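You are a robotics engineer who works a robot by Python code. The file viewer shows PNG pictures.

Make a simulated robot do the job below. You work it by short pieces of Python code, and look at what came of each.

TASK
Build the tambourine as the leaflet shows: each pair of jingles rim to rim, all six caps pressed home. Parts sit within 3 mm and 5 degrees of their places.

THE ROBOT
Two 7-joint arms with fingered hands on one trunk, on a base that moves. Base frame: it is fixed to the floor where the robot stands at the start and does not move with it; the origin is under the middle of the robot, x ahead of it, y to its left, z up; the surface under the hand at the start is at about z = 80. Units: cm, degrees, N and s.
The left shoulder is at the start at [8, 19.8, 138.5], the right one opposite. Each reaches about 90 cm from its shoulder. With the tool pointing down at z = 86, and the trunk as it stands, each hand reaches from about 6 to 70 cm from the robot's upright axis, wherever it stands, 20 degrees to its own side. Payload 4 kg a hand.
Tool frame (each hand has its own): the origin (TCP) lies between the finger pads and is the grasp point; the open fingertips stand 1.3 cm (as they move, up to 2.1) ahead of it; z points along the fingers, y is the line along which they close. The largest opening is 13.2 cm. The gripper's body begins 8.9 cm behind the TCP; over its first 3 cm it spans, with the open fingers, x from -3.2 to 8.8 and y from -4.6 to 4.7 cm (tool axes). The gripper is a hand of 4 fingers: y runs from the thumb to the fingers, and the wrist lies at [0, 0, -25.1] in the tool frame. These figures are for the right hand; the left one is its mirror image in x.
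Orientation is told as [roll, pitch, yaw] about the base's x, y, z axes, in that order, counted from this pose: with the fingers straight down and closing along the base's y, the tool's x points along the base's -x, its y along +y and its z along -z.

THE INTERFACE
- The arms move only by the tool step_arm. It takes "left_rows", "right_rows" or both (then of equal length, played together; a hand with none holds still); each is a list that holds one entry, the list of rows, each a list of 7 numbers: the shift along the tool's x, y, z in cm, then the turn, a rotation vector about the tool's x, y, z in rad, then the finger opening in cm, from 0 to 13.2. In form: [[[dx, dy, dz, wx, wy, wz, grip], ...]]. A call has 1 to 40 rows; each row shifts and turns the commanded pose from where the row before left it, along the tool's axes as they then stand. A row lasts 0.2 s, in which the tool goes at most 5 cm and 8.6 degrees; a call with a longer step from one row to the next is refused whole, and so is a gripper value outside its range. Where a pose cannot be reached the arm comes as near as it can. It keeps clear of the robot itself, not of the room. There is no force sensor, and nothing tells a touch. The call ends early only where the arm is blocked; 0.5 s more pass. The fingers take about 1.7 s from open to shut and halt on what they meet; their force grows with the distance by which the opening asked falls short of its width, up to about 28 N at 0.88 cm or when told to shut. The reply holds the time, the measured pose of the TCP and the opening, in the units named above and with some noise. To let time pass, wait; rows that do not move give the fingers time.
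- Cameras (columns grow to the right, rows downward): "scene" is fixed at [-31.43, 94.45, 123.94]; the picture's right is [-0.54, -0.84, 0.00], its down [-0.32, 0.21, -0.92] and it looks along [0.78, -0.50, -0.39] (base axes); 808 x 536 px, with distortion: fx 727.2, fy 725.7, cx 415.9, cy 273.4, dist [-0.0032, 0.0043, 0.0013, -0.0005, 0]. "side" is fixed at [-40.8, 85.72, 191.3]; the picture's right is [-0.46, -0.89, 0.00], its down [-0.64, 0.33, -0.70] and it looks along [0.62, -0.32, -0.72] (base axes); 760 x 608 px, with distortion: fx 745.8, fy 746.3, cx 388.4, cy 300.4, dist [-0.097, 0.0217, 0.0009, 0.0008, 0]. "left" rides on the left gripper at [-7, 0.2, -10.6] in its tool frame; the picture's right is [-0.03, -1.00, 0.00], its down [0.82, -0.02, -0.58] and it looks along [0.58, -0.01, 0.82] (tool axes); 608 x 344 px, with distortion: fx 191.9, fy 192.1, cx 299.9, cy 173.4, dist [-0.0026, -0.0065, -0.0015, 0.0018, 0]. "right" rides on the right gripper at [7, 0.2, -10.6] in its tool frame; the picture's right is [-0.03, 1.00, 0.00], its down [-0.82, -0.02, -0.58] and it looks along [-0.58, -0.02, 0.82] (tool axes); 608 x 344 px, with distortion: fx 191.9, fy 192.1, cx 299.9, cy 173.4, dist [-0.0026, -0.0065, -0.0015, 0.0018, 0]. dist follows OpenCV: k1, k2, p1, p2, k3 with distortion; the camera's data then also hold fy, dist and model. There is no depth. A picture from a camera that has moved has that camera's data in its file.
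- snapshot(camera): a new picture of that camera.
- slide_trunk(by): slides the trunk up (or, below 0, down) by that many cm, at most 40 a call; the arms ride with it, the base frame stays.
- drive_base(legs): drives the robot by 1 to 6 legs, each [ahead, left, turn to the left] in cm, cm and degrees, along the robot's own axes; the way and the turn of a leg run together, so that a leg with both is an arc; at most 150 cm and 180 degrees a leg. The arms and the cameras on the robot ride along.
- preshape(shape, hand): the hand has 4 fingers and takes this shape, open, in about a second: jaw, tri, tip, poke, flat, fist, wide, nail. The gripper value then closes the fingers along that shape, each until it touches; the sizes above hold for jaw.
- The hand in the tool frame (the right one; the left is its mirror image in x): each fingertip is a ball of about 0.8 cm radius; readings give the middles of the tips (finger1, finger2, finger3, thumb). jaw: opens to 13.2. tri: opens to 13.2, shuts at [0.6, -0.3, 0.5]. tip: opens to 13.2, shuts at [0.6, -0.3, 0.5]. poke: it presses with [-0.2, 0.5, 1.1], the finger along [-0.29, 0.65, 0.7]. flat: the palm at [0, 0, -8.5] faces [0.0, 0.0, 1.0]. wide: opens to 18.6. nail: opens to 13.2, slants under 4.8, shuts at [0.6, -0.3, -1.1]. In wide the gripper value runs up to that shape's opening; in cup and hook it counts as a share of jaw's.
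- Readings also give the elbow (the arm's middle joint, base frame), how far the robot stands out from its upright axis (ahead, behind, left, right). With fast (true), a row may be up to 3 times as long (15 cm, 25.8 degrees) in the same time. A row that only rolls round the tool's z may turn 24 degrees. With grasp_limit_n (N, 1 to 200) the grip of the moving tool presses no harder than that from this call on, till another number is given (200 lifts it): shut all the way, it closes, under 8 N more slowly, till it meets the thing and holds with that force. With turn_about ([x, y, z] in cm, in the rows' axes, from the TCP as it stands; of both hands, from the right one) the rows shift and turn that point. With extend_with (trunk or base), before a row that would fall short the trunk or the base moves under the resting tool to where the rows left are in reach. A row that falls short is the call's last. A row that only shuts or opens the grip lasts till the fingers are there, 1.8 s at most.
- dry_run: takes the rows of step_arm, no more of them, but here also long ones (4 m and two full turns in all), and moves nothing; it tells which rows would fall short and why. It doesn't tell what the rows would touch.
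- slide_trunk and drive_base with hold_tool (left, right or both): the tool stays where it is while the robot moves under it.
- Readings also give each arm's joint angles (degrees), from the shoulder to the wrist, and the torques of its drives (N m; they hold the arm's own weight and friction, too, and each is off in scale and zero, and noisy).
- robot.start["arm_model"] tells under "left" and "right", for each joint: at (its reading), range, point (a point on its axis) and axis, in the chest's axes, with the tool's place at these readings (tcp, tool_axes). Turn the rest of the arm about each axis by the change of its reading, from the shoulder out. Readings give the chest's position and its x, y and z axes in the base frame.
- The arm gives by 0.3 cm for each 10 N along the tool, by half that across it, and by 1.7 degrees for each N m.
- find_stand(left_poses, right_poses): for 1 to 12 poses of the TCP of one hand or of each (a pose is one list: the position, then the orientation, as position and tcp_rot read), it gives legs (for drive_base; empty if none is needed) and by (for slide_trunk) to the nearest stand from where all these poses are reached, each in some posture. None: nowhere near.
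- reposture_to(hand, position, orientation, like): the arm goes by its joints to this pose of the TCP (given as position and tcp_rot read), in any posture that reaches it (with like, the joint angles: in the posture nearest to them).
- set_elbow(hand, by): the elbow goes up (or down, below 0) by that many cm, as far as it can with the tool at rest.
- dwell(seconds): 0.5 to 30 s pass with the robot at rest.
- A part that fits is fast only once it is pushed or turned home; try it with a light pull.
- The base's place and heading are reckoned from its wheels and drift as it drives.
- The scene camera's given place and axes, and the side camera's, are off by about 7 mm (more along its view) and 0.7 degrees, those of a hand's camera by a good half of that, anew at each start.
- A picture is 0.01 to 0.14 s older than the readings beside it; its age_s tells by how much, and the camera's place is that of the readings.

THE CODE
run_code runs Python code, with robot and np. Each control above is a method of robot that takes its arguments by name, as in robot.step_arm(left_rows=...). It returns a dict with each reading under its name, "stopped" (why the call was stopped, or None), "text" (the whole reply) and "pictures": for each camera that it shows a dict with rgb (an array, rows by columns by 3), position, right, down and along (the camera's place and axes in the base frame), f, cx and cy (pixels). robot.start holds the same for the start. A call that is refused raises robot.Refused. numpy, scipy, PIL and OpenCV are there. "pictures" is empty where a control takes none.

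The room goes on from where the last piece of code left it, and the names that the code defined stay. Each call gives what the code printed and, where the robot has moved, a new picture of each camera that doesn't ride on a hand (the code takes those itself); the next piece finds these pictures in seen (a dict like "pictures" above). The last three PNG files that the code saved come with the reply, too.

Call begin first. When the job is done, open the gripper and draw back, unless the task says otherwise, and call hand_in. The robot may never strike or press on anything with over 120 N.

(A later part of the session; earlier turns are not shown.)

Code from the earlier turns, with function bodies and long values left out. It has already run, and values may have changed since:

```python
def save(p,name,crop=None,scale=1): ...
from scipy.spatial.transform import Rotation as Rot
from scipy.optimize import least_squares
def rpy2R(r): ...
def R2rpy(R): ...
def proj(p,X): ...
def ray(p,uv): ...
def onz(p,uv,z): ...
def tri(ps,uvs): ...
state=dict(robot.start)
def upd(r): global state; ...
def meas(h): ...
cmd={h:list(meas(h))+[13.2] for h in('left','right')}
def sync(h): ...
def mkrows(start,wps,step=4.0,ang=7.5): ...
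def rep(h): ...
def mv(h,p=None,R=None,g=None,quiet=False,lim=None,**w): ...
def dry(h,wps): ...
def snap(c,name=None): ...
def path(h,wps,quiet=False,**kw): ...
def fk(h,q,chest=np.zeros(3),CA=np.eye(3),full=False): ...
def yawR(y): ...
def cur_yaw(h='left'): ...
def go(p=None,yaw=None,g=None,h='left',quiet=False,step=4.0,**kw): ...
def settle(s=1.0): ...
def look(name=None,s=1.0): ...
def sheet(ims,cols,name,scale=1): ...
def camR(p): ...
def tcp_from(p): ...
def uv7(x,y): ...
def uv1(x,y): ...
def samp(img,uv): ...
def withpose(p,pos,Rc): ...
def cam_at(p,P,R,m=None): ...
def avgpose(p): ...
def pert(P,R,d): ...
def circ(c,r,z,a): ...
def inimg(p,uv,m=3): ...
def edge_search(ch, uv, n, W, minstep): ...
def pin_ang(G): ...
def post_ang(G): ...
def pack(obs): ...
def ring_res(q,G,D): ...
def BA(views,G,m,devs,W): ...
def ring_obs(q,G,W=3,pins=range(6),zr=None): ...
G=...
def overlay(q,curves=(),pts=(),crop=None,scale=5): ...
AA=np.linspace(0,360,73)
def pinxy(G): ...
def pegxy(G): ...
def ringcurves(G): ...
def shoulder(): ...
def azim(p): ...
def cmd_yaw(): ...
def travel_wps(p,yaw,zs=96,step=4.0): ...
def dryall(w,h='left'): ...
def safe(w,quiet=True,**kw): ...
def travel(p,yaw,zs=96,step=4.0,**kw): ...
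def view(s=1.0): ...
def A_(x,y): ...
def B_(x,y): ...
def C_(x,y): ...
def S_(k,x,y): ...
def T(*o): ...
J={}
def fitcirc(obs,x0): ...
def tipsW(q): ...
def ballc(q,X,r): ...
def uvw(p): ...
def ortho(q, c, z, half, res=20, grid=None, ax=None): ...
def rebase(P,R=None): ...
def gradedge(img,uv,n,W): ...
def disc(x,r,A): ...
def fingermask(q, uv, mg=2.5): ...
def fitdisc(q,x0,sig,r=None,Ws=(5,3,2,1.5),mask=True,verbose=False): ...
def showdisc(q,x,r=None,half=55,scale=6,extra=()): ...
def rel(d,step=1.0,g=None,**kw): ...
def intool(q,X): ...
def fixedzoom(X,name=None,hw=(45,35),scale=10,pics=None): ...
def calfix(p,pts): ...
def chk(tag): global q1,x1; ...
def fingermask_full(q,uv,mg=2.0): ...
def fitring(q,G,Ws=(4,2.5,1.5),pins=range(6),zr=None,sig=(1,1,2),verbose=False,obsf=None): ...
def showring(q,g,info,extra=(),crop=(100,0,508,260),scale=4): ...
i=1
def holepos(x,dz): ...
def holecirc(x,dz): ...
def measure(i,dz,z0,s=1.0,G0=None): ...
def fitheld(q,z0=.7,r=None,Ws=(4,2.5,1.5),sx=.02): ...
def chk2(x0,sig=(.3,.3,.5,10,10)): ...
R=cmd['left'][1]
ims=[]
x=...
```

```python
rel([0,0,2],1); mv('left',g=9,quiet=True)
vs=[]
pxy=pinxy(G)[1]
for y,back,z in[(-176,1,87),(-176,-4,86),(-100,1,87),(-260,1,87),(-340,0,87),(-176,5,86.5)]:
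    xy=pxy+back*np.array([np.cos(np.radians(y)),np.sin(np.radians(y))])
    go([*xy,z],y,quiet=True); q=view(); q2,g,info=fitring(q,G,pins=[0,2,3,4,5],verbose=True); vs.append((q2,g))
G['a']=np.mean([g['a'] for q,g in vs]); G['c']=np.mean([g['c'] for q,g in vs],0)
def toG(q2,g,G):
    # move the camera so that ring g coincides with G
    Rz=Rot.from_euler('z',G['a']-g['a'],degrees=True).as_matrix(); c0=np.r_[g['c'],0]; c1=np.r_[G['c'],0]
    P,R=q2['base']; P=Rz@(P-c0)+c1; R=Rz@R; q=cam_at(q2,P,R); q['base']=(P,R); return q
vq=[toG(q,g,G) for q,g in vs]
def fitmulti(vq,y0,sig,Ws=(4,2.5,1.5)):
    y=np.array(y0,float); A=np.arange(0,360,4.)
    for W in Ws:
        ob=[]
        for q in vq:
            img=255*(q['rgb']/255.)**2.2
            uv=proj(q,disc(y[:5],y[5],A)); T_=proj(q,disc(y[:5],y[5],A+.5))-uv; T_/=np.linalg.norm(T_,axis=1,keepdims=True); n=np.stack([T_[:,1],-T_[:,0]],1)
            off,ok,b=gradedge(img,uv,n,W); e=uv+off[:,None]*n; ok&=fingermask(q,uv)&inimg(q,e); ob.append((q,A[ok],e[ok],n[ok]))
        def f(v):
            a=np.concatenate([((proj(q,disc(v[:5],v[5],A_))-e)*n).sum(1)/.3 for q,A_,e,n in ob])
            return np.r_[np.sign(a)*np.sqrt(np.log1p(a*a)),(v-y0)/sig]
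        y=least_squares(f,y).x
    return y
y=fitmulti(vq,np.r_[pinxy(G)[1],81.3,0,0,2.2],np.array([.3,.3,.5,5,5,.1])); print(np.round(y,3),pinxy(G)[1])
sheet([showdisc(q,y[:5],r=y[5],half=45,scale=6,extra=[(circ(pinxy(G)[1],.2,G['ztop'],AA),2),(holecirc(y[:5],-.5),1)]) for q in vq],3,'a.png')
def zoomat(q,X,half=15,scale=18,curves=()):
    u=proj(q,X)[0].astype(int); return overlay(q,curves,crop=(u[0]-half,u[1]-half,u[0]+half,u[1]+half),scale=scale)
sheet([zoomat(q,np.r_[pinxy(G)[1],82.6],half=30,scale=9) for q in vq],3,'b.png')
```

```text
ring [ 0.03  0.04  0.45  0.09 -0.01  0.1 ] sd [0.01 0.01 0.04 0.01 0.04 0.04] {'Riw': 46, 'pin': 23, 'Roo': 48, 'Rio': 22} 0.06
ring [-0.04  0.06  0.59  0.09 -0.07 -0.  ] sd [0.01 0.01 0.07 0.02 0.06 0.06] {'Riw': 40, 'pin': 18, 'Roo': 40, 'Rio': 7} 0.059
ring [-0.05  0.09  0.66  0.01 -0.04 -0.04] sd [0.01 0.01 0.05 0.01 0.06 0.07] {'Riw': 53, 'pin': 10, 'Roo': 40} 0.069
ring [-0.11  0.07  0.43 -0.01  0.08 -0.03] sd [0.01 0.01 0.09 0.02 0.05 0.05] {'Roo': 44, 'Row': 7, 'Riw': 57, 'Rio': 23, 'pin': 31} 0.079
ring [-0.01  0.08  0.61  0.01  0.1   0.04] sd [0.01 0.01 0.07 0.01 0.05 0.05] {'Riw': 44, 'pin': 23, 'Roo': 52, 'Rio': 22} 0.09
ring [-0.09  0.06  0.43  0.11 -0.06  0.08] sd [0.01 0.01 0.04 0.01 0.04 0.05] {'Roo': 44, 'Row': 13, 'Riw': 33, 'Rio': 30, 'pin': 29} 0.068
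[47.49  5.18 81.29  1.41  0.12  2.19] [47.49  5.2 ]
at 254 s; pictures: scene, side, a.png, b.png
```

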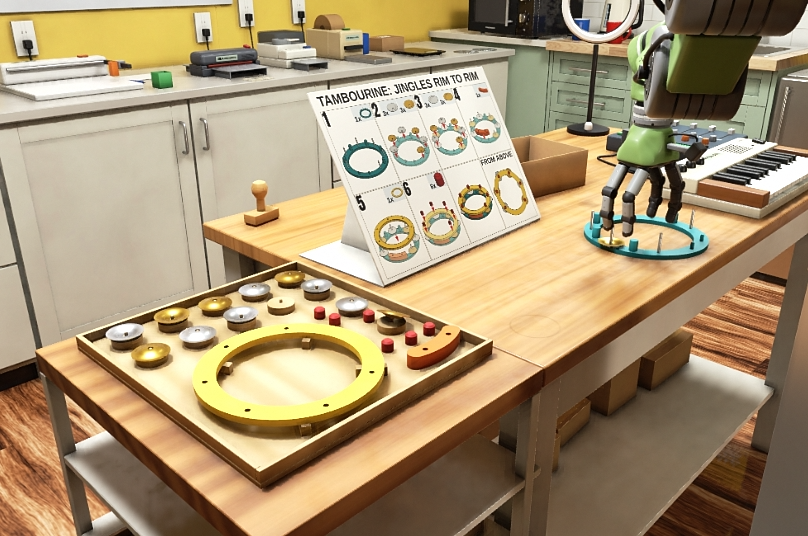

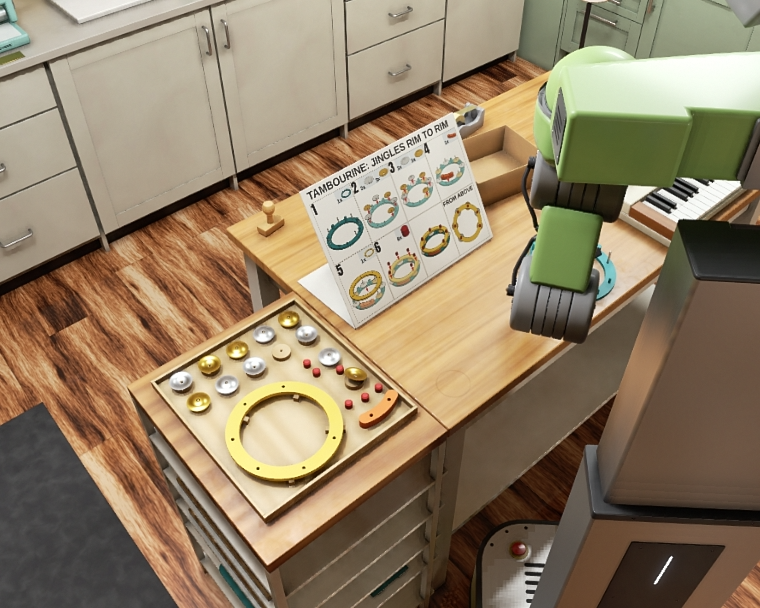

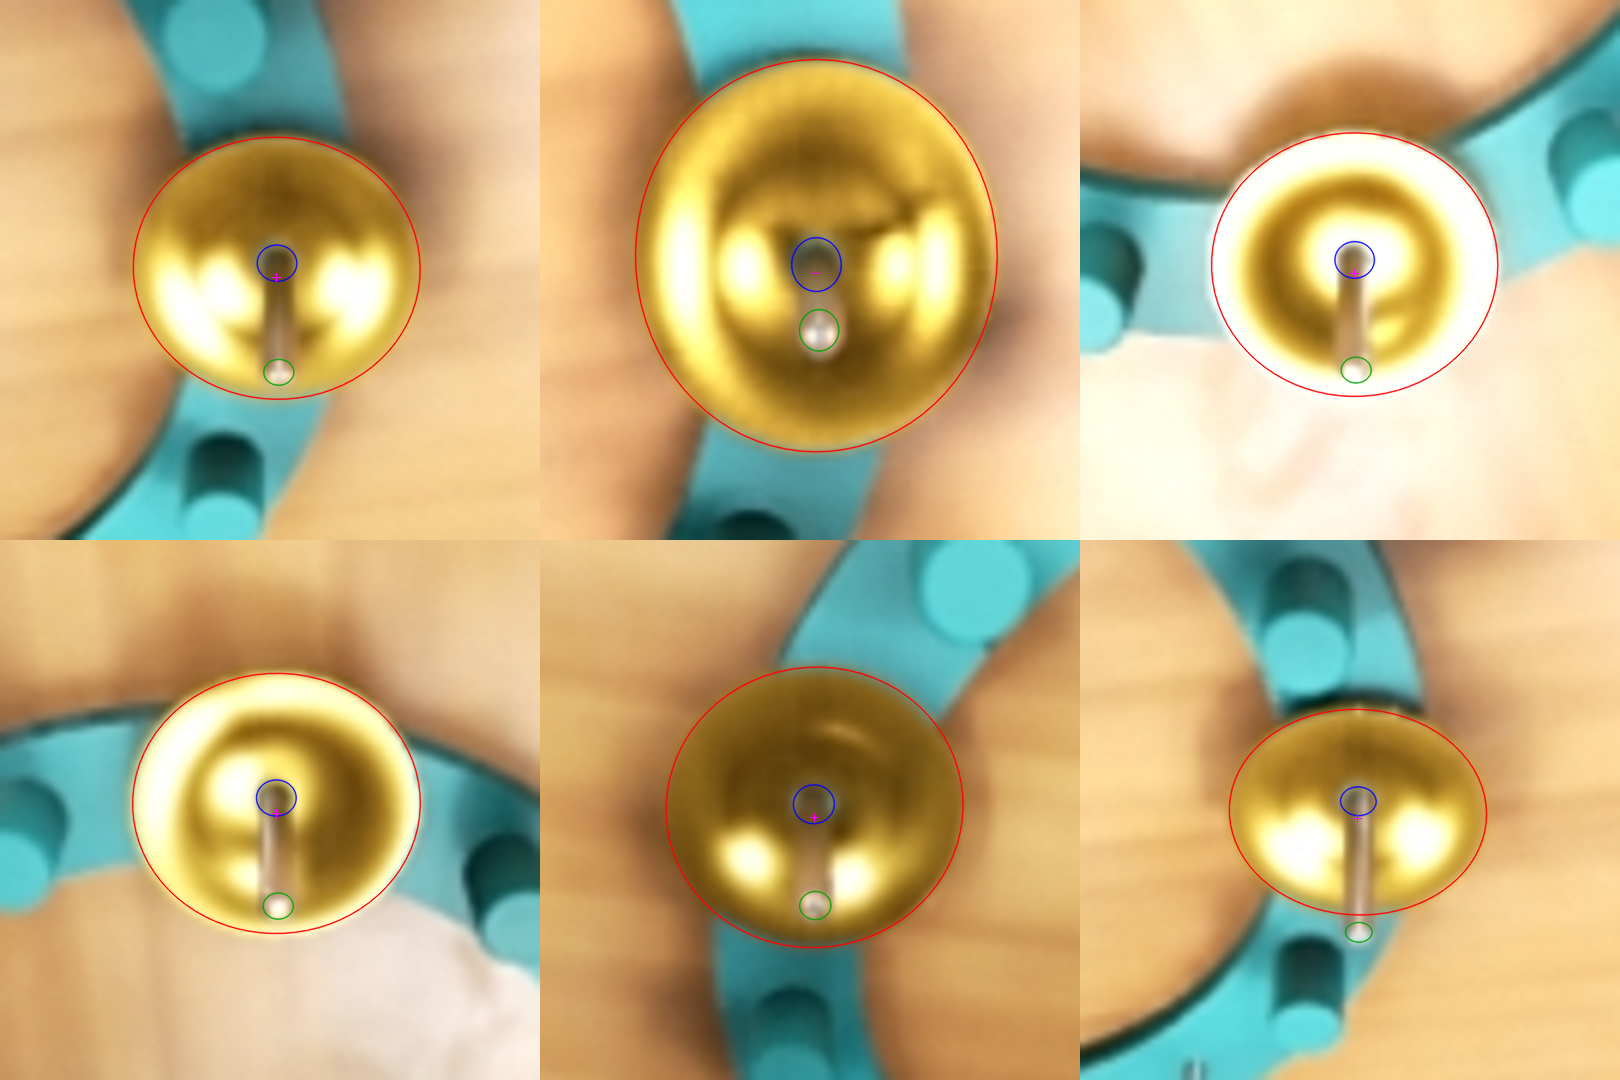

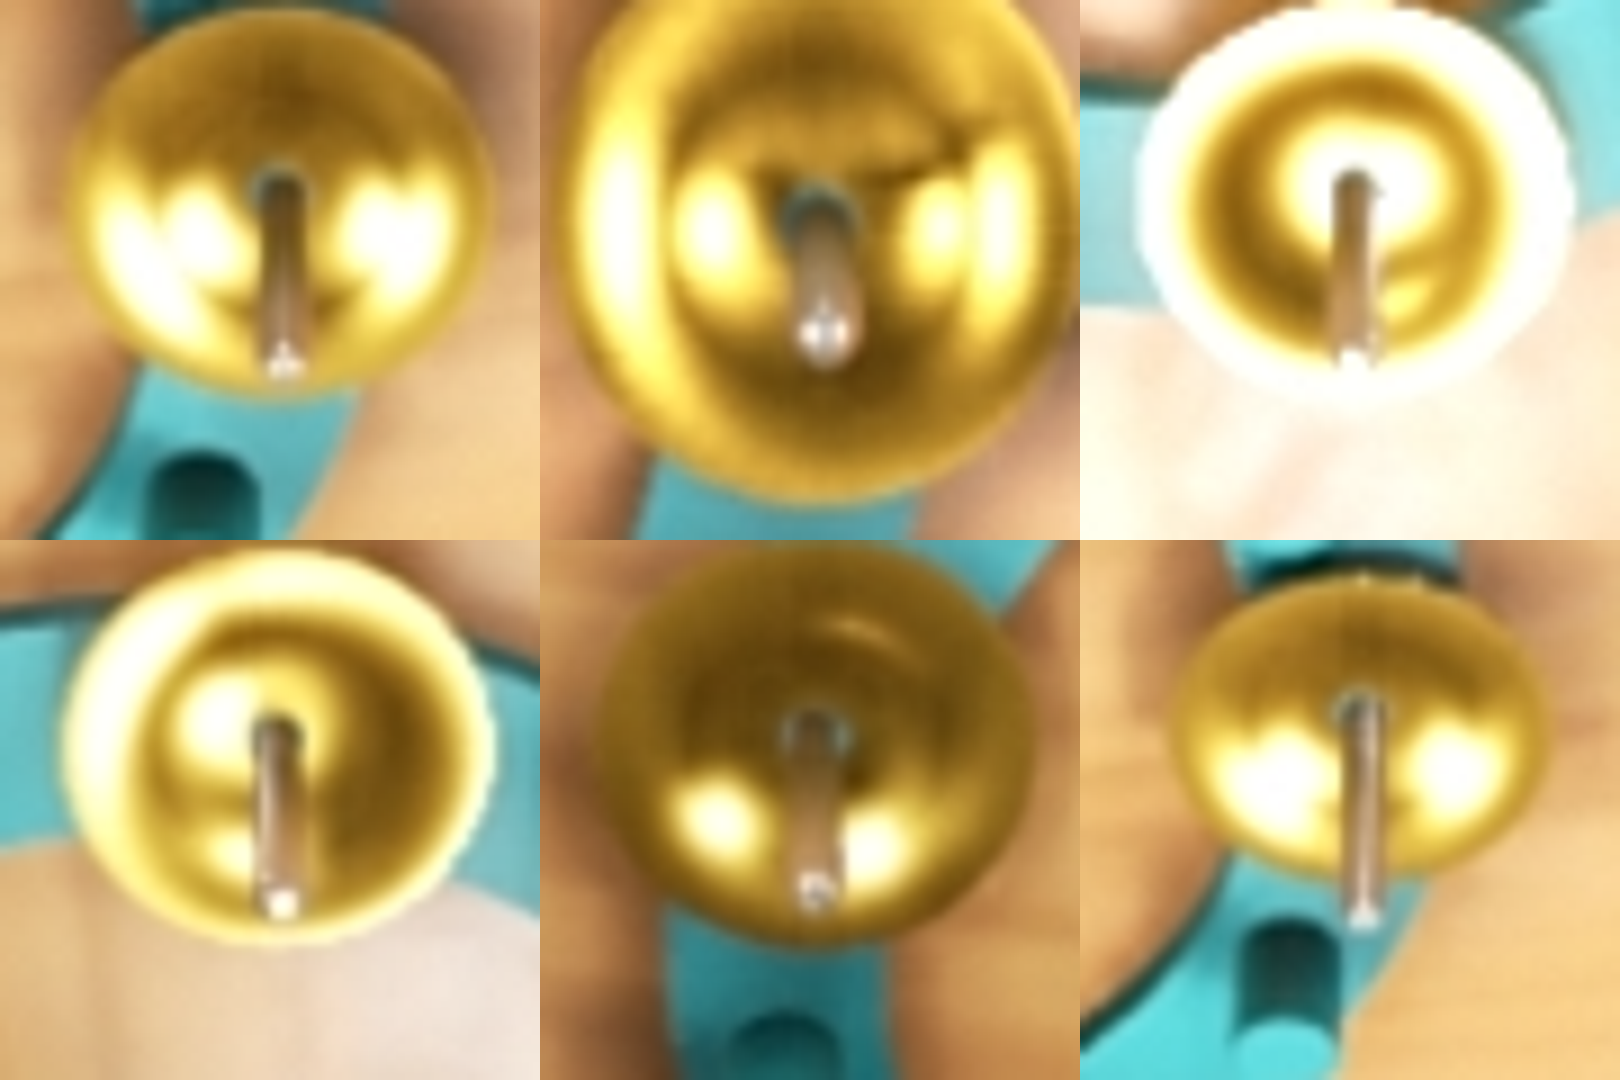

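```python
G['ztop']=84.2; RJ=2.2
def handG(s=.8,pins=range(6),**kw):
    q=view(s); q2,g,info=fitring(q,G,pins=pins,**kw); qq=toG(q2,g,G); return qq
go([*pxy,88.5],-176,quiet=True)
def log(tag,s=.8):
    qq=handG(s,pins=[0,2,3,4,5]); P,R=qq['base']
    print(tag,'true-cmd',P-cmd['left'][0],np.degrees(Rot.from_matrix(R@cmd['left'][1].T).as_rotvec()),'reading-true',qq['tcp'][0]-P,state['left_joint angles'],state['chest position'])
log('start'); log('again',1.5)
for j in range(6): rel([0,0,-.2],.2); log('dz')
for j in range(2): rel([0,0,0],.2); log('zero')
for j in range(3): rel([0,.05,0],.2); log('dy')
for j in range(3): rel([-.05,0,0],.2); log('dx')
```

```text
start true-cmd [-0.31  0.05  0.31] [-0.21  0.16  0.15] reading-true [-0.13 -0.2  -0.14] [-7.6, -20.1, 69.7, 47.0, 40.5, -118.8, -7.0] [-1.03, 17.46, 137.94]
again true-cmd [-0.32  0.06  0.32] [-0.23  0.15  0.15] reading-true [-0.12 -0.22 -0.15] [-7.6, -20.1, 69.7, 47.0, 40.5, -118.8, -7.0] [-1.03, 17.46, 137.94]
dz true-cmd [-0.3   0.13  0.33] [-0.24  0.13  0.15] reading-true [ 0.03 -0.02 -0.07] [-7.5, -20.0, 69.4, 47.0, 40.3, -118.5, -7.3] [-1.03, 17.46, 137.94]
dz true-cmd [-0.24  0.11  0.29] [-0.23  0.14  0.14] reading-true [ 0.1  -0.01 -0.06] [-7.5, -19.7, 68.9, 46.9, 40.0, -118.0, -7.6] [-1.03, 17.46, 137.94]
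dz true-cmd [-0.13  0.1   0.33] [-0.26  0.12  0.13] reading-true [ 0.   -0.11 -0.11] [-7.4, -19.4, 68.5, 46.7, 39.9, -117.7, -7.9] [-1.03, 17.46, 137.94]
dz true-cmd [-0.15  0.06  0.38] [-0.24  0.16  0.11] reading-true [-0.08 -0.09  0.01] [-7.5, -19.3, 68.3, 46.6, 39.7, -117.4, -8.0] [-1.03, 17.46, 137.94]
dz true-cmd [-0.12  0.1   0.32] [-0.24  0.15  0.08] reading-true [-0.13 -0.13 -0.05] [-7.4, -19.1, 67.9, 46.6, 39.4, -116.9, -8.3] [-1.03, 17.46, 137.94]
dz true-cmd [-0.15  0.07  0.36] [-0.26  0.16  0.09] reading-true [ 0.01 -0.06 -0.04] [-7.5, -19.0, 67.6, 46.5, 39.3, -116.6, -8.4] [-1.03, 17.46, 137.94]
zero true-cmd [-0.15  0.07  0.37] [-0.26  0.17  0.1 ] reading-true [ 0.01 -0.07 -0.05] [-7.5, -19.0, 67.6, 46.5, 39.3, -116.6, -8.4] [-1.03, 17.46, 137.94]
zero true-cmd [-0.15  0.07  0.37] [-0.26  0.17  0.08] reading-true [ 0.   -0.07 -0.05] [-7.5, -19.0, 67.6, 46.5, 39.3, -116.6, -8.4] [-1.03, 17.46, 137.94]
dy true-cmd [-0.15  0.02  0.36] [-0.27  0.16  0.1 ] reading-true [ 0.01 -0.07 -0.04] [-7.5, -19.0, 67.6, 46.5, 39.3, -116.6, -8.4] [-1.03, 17.46, 137.94]
dy true-cmd [-0.12  0.01  0.3 ] [-0.29  0.19  0.06] reading-true [-0.01 -0.07 -0.03] [-7.4, -19.0, 67.5, 46.5, 39.2, -116.5, -8.5] [-1.03, 17.46, 137.94]
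dy true-cmd [-0.12 -0.04  0.3 ] [-0.3   0.19  0.06] reading-true [-0.01 -0.07 -0.03] [-7.4, -19.0, 67.5, 46.5, 39.2, -116.5, -8.5] [-1.03, 17.46, 137.94]
dx true-cmd [-0.13  0.05  0.26] [-0.25  0.16  0.08] reading-true [-0.07 -0.12  0.01] [-7.4, -19.3, 67.6, 46.7, 39.2, -116.5, -8.6] [-1.03, 17.46, 137.94]
dx true-cmd [-0.13  0.01  0.3 ] [-0.25  0.14  0.13] reading-true [-0.1  -0.15 -0.1 ] [-7.4, -19.3, 67.7, 46.7, 39.2, -116.6, -8.5] [-1.03, 17.46, 137.94]
dx true-cmd [-0.08  0.01  0.3 ] [-0.25  0.14  0.13] reading-true [-0.1  -0.15 -0.1 ] [-7.4, -19.3, 67.7, 46.7, 39.2, -116.6, -8.5] [-1.03, 17.46, 137.94]
at 274 s; pictures: scene, side
```

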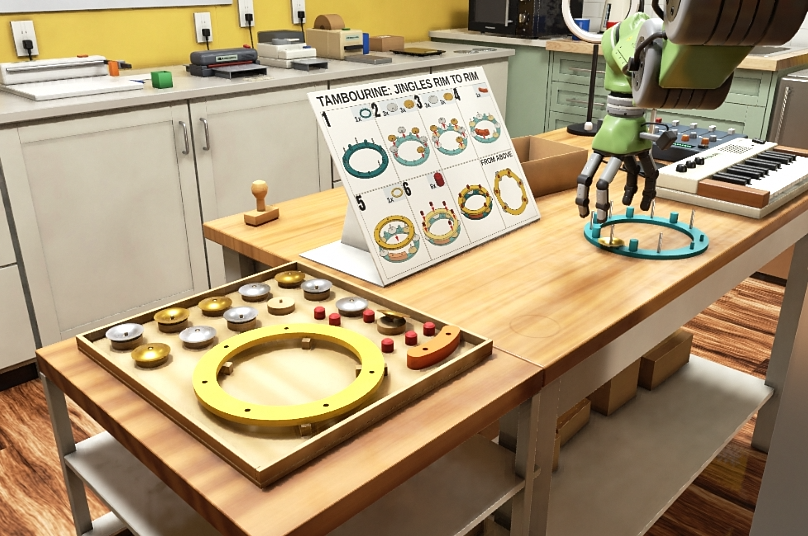

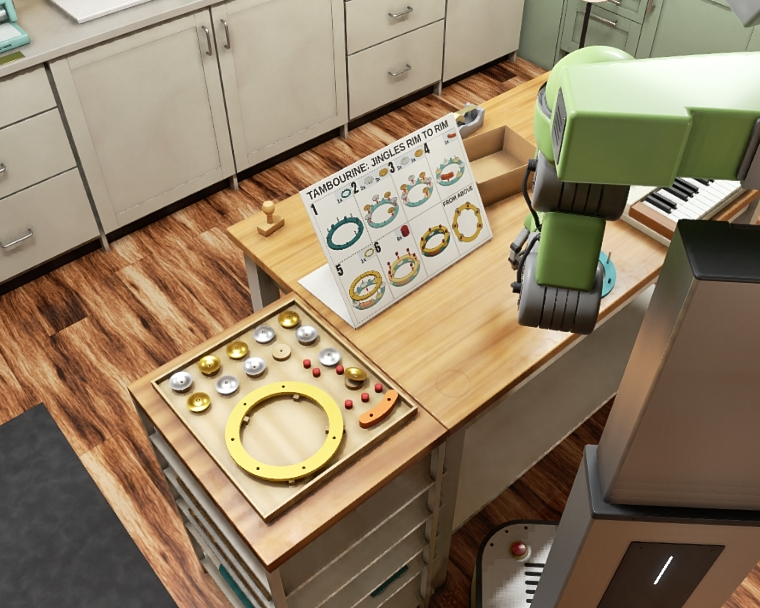

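```python
def approach(target,up=1.3,side=.4,step=.35):
    target=np.array(target,float); a=np.radians(azim(target)); t=np.array([-np.sin(a),np.cos(a),0])+np.array([np.cos(a),np.sin(a),0])*0
    w=[dict(p=target+[0,0,up+.3]+side*t,step=1.2),dict(p=target+[0,0,up],step=.4),dict(p=target,step=step)]
    return path('left',w,quiet=True)
def approach_low(target,up=.9,side=.2): return approach(target,up,side,.3)
JR={'b':82.07,'d':81.5}
def fitJ(q,xy,z,sz=.04):
    return fitdisc(q,np.r_[xy[:2],z,0,0],np.array([.6,.6,sz,.3,.3]),r=2.22)
def pickJ_prepare(k,yaw,zt,g=4.1,zs=91):
    global ims
    zr=JR[k[1]]
    mv('left',g=g,quiet=True)
    travel([*J[k][:2],86],yaw,zs=zs)
    q=view(.8); x,n,m=fitJ(q,J[k],zr); print(k,'hover fit',x,n,round(m,2),'prior',J[k],'hand',q['base'][0])
    ims=[showdisc(q,x,r=2.22,half=60,scale=4)]
    assert np.linalg.norm(x[:2]-J[k][:2])<.5 and m<.35
    tgt=cmd['left'][0]+np.r_[x[:2],zr+zt]-q['base'][0]
    for it in range(4):
        approach_low(tgt); q=view(.8); x,n,m=fitJ(q,x,zr); ht=intool(q,x[:3]); P,R=q['base']
        e=np.r_[x[:2]-P[:2],0]; e[2]=(x[2]+zr)/2+zt-P[2]
        print(' low fit',x,n,round(m,2),'tool',ht,'hand',P,'e',e)
        if np.linalg.norm(e[:2])<.09 and abs(e[2])<.07: break
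        tgt=tgt+e*.85
    ims.append(showdisc(q,x,r=2.22,half=60,scale=4))
    return q,x
def pickJ_close(zt,gc=2.6,lim=3):
    mv('left',g=3.5,lim=lim,quiet=True); settle(.5)
    mv('left',g=gc,lim=lim,quiet=True)
    q=view(.8); x,ht,n,m=fitheld(q,zt); print(' closed',state['left_grip_width'],ht,'tilt',x[3:],n,round(m,2)); ims.append(showdisc(q,x,half=60,scale=4))
    if n<20 or m>.3 or np.abs(x[3:]).max()>6: return False
    rel([0,0,1.2],.3)
    q=view(.6); x,ht2,n,m=fitheld(q,zt); print(' lifted',state['left_grip_width'],ht2,'tilt',x[3:],n,round(m,2)); ims.append(showdisc(q,x,half=60,scale=4))
    return n>=20 and m<.3 and np.abs(x[3:]).max()<6 and abs(ht2[2]-ht[2])<.15
rebase(cmd['left'][0]+[-.1,0,.25])
q,x=pickJ_prepare('sb1',-166,.7)
ok=pickJ_close(.7); print(ok)
sheet(ims,4,'a.png',scale=.95)
```

```text
sb1 hover fit [55.16 55.24 81.98 -0.01  0.16] 67 0.07 prior [54.88 55.29 81.65] hand [54.97 55.35 85.75]
 low fit [55.16 55.26 82.06  0.06  0.  ] 57 0.06 tool [ 0.1  -0.18  0.83] hand [55.11 55.06 82.9 ] e [ 0.05  0.2  -0.13]
 low fit [55.07 55.3  82.04 -0.02  0.02] 64 0.09 tool [ 0.08 -0.    0.78] hand [55.   55.29 82.82] e [ 0.07  0.01 -0.07]
 closed 2.85 [ 0.02 -0.01  0.78  2.2 ] tilt [ 0.23 -0.44] 39 0.08
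 lifted 2.5 [ 0.02 -0.08  1.05  2.22] tilt [ 2.51 -3.39] 13 0.22
False
at 292 s; pictures: scene, side, a.png
```

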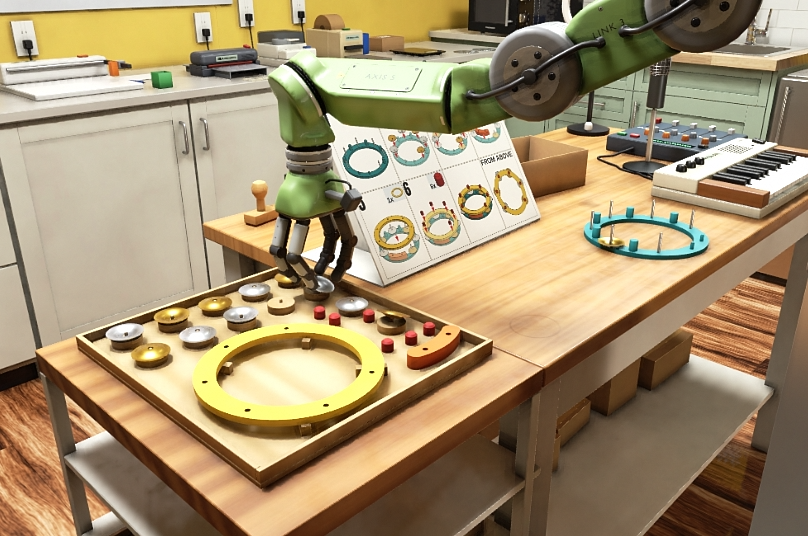

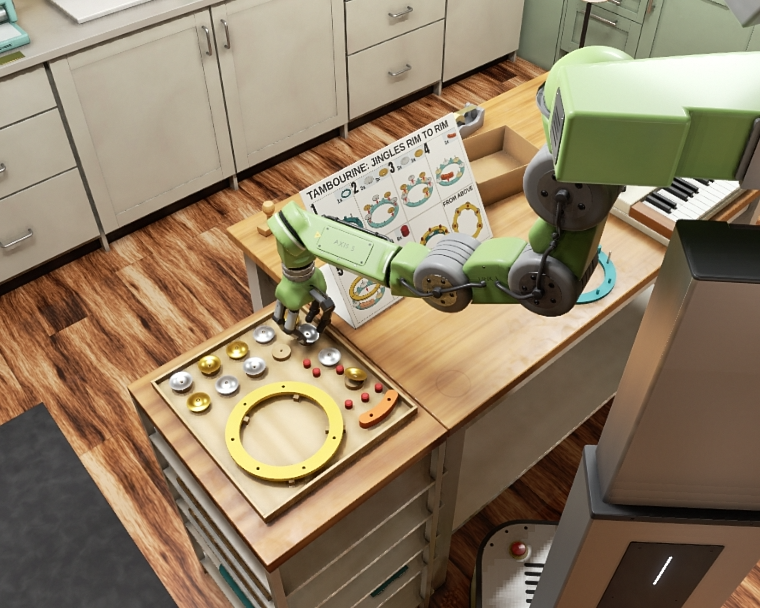

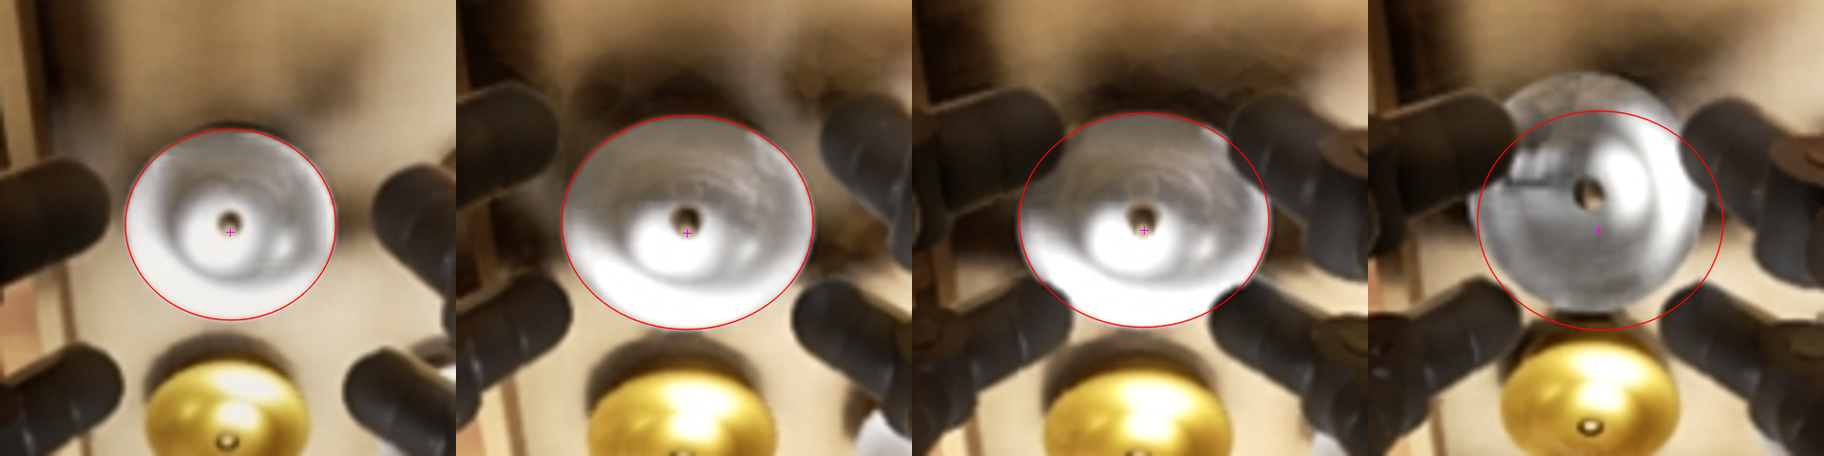

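```python
rel([0,0,2.2],.7); mv('left',g=7,quiet=True)
q=view(); qa=q
xs,n,m=fitdisc(q,np.r_[55,55.2,82.3,0,-15],np.array([.8,.8,.5,15,15]),r=2.2,Ws=(8,5,3,2,1.5)); print(xs,n,m,holepos(xs,-.5))
save(showdisc(q,xs,half=60,scale=7,extra=[(holecirc(xs,-.5),1)]),'a.png')
fixedzoom(J['sb1']+[0,0,1],'b.png')
```

```text
[ 54.84  54.99  82.37  16.15 -12.1 ] 56 0.07521346480864192 [54.94 55.13 81.9 ]
at 295 s; pictures: scene, side, a.png, b.png
```

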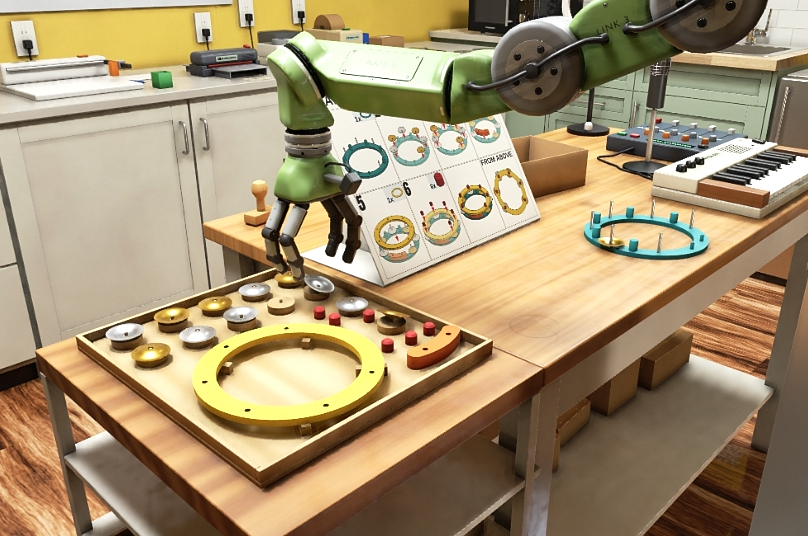

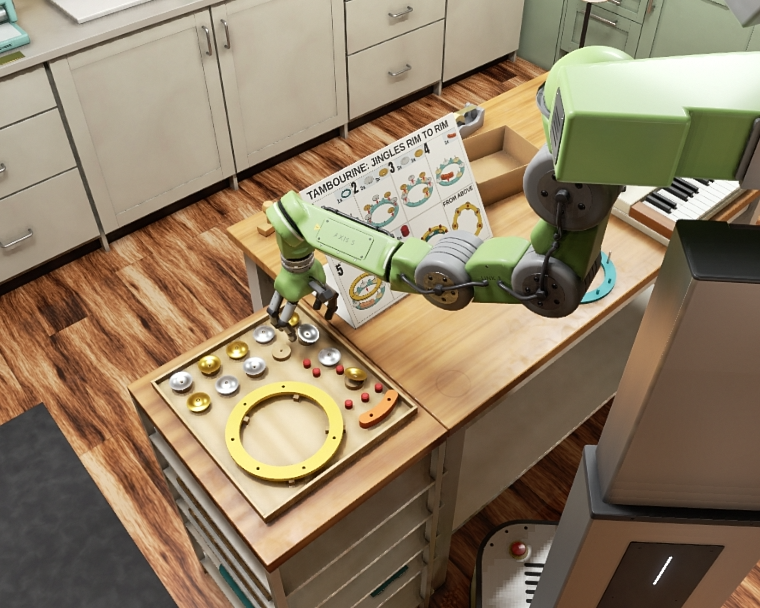

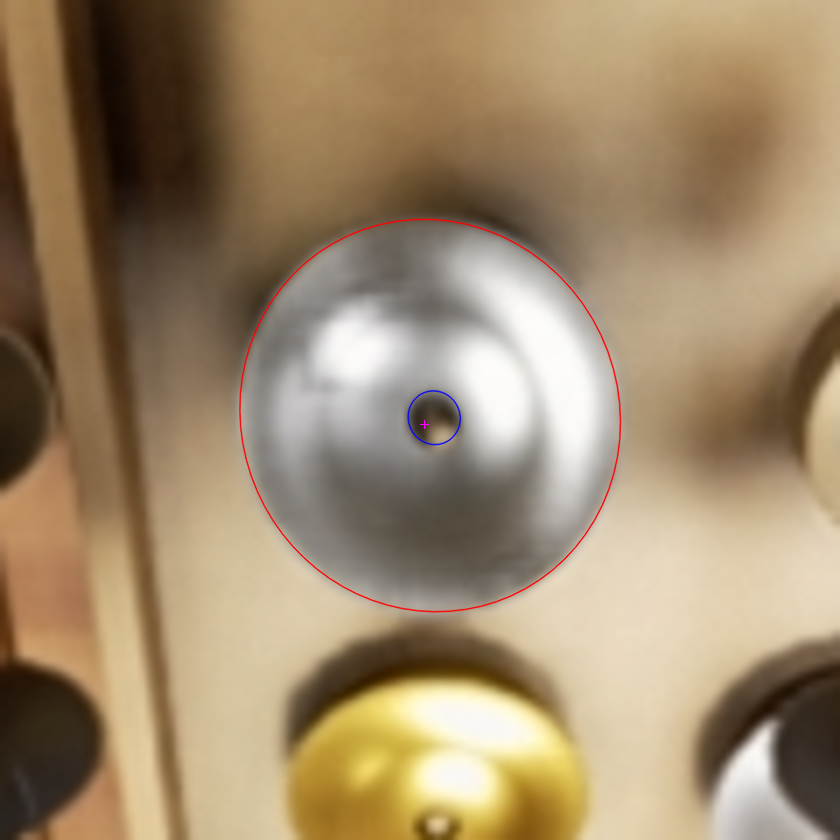

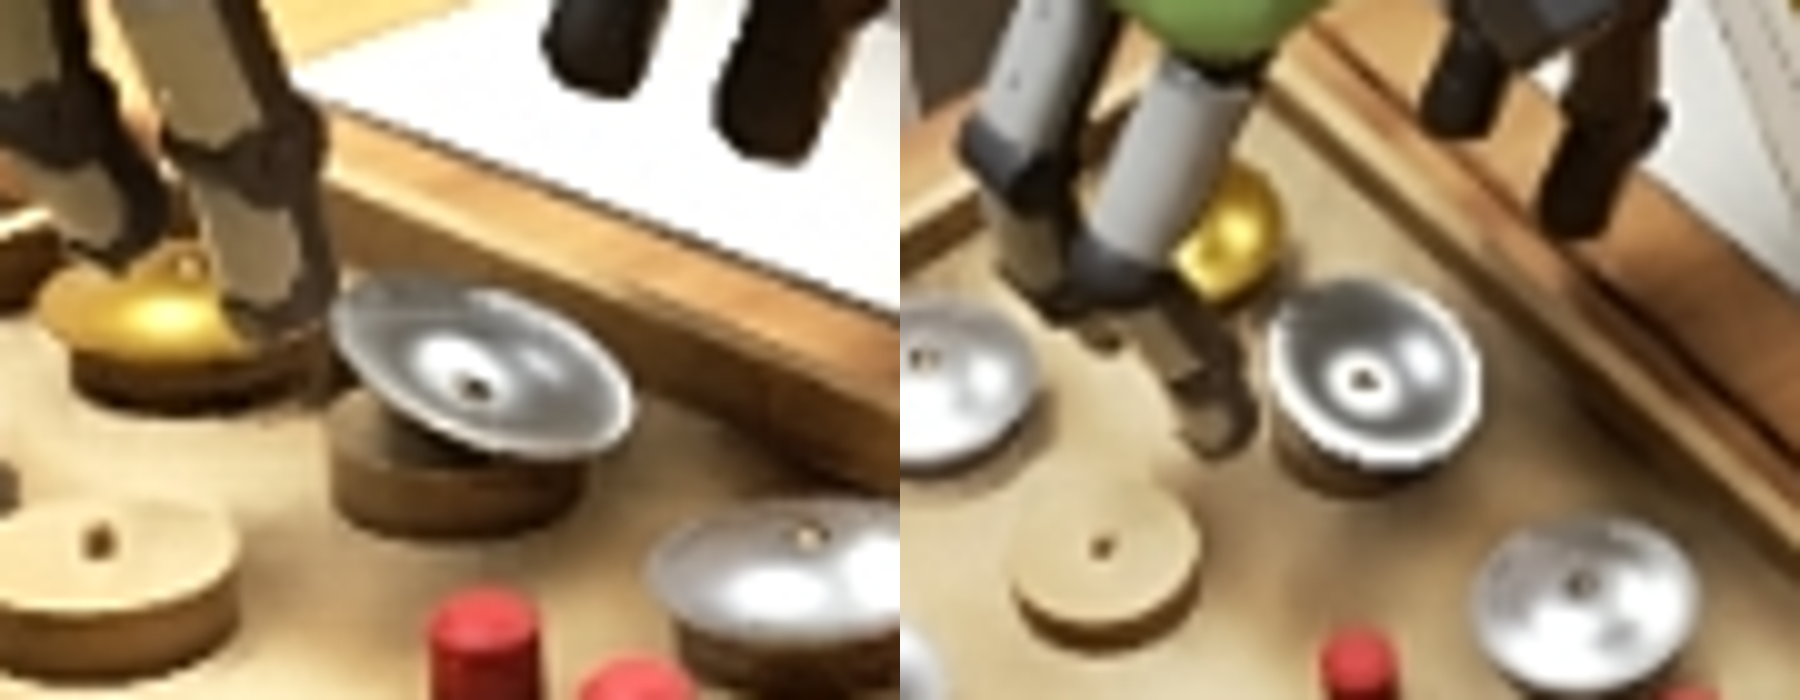

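```python
J['sb1']=np.array([55.08,55.27,81.65])
mv('left',g=4.4,quiet=True)
q=view(.5)
tgt=cmd['left'][0]+np.r_[J['sb1'][:2],82.25]-q['base'][0]
rel([*(tgt-cmd['left'][0])[:2],0]); path('left',[dict(p=tgt,step=.5)],quiet=True)
ims=[]
def chkJ(x0,sig=(.8,.8,.5,15,15),s=.7):
    q=view(s); x,n,m=fitdisc(q,x0,np.array(sig),r=2.2,Ws=(8,5,3,2,1.5)); print(state['left_grip_width'],'hand',q['base'][0],'disc',x,n,round(m,2),'tool',intool(q,x[:3]))
    ims.append(showdisc(q,x,half=60,scale=4)); return x,q
xs,q=chkJ(xs)
for g in(3.6,3.1):
    mv('left',g=g,lim=1.5,quiet=True); xs,q=chkJ(xs*[1,1,1,.6,.6])
sheet(ims,3,'a.png'); fixedzoom(J['sb1']+[0,0,1],'b.png')
```

```text
4.22 hand [55.15 55.34 82.51] disc [ 54.87  54.98  82.5   17.11 -14.1 ] 68 0.12 tool [-0.36  0.29  0.02]
3.77 hand [55.03 55.25 82.34] disc [ 54.75  54.96  82.55  17.62 -13.41] 47 0.11 tool [-0.34  0.21 -0.2 ]
3.2 hand [55.02 55.25 82.33] disc [55.02 55.23 82.15  0.24 -0.23] 44 0.05 tool [-0.    0.02  0.19]
at 303 s; pictures: scene, side, a.png, b.png
```

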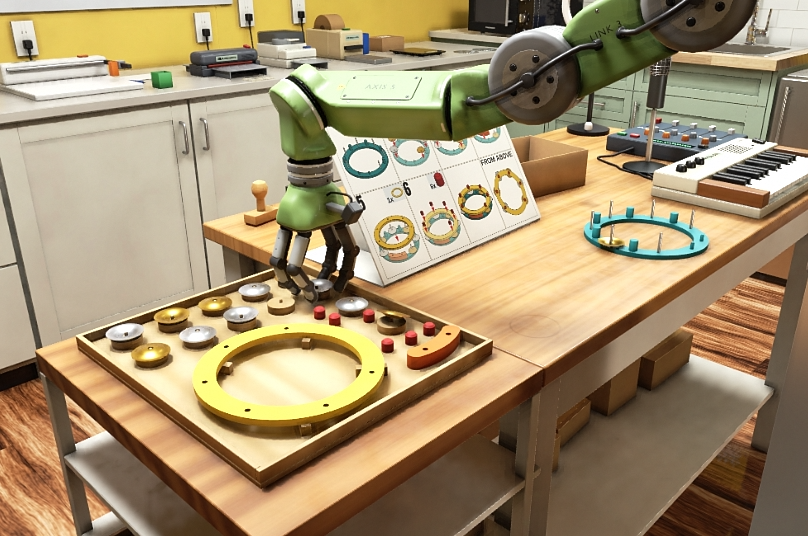

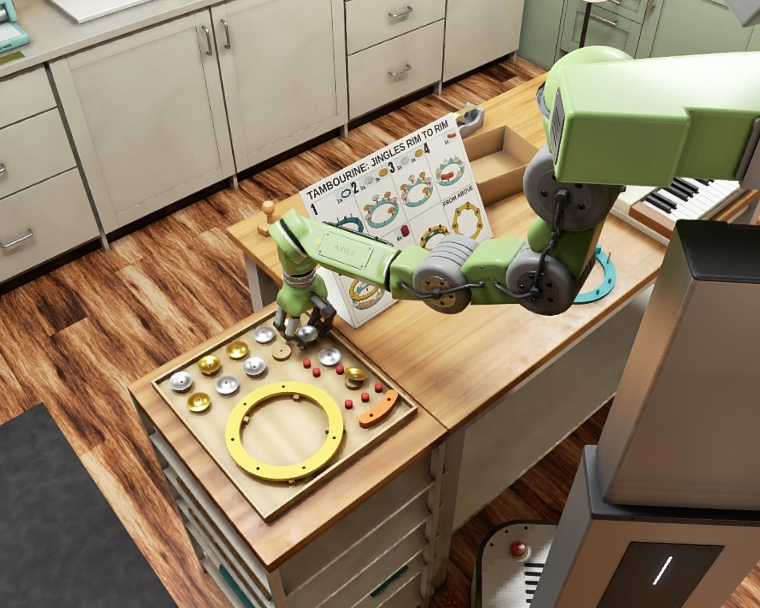

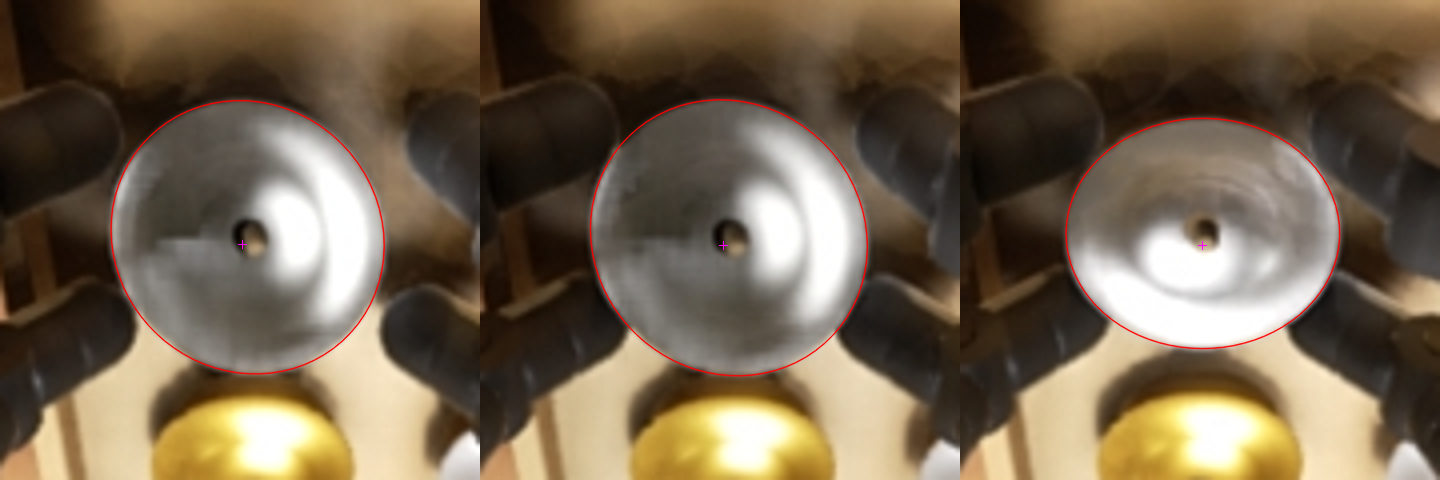

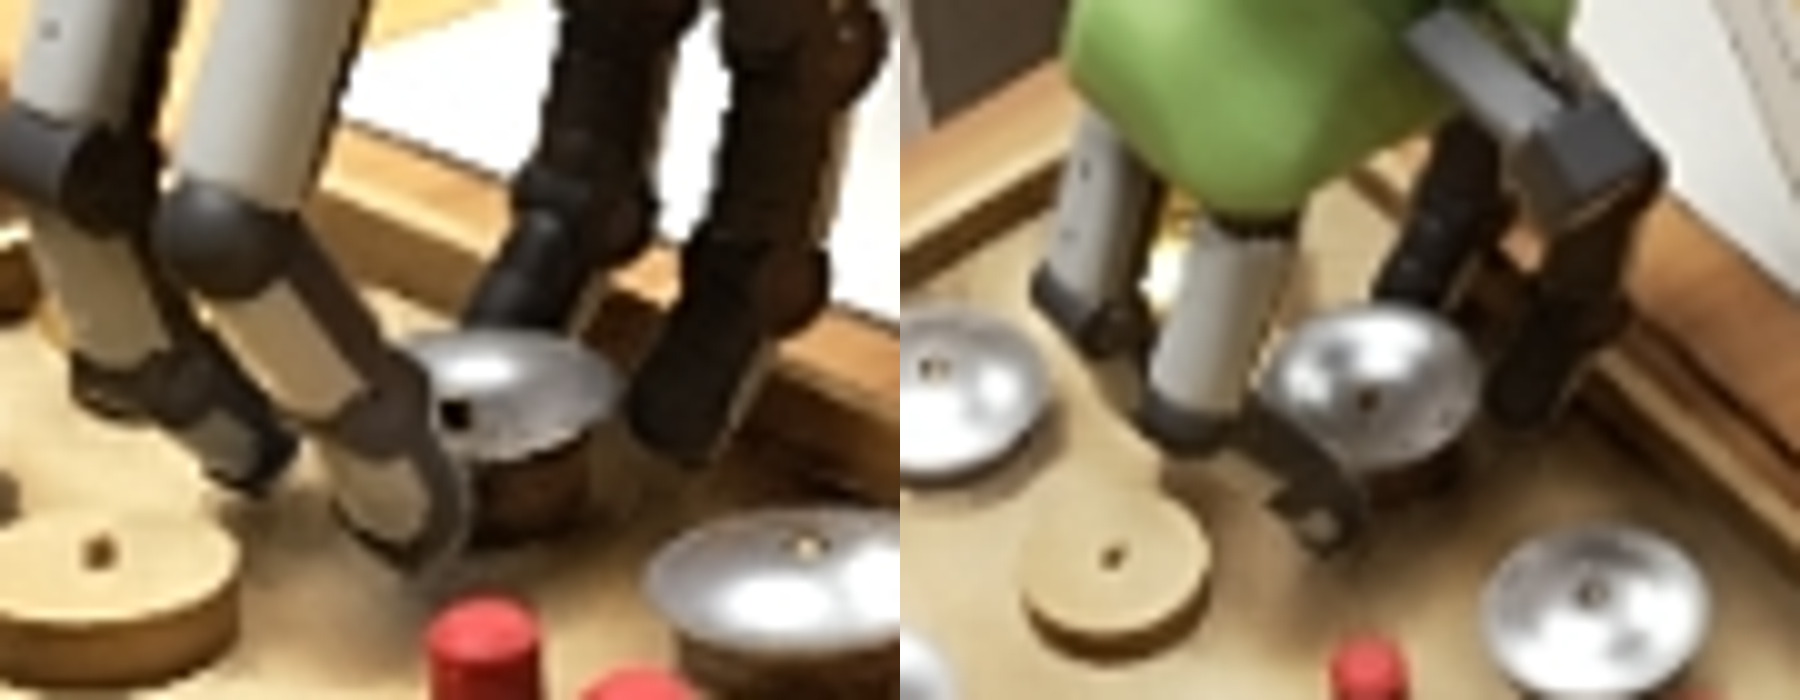

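```python
ims=[]
def chkH(z0,s=.7,tag=''):
    q=view(s); x,ht,n,m=fitheld(q,z0); print(tag,state['left_grip_width'],'ytips',np.abs(np.array(state['left_fingertips'])[:,1]).mean().round(2),'hand',q['base'][0],'held',ht,'tilt',x[3:],n,round(m,2)); ims.append(showdisc(q,x,half=60,scale=4)); return x,ht,n,m
mv('left',g=3.6,quiet=True)
rel([0,0,.3],.15); xs,q=chkJ(xs)
mv('left',g=2.6,lim=2,quiet=True); x,ht,n,m=chkH(.5)
if n>20 and m<.2:
    rel([0,0,.3],.15); x,ht2,n,m=chkH(.5)
sheet(ims,3,'a.png')
```

```text
3.65 hand [55.05 55.26 82.65] disc [55.06 55.2  82.16 -0.14  0.07] 51 0.08 tool [-0.    0.06  0.49]
 2.72 ytips 2.06 hand [55.05 55.26 82.65] held [ 0.02 -0.01  0.55  2.21] tilt [-0.67 -2.24] 34 0.08
 2.67 ytips 2.05 hand [55.   55.31 82.88] held [ 0.02 -0.01  0.54  2.21] tilt [ 0.53 -2.11] 33 0.06
at 308 s; pictures: scene, side, a.png
```

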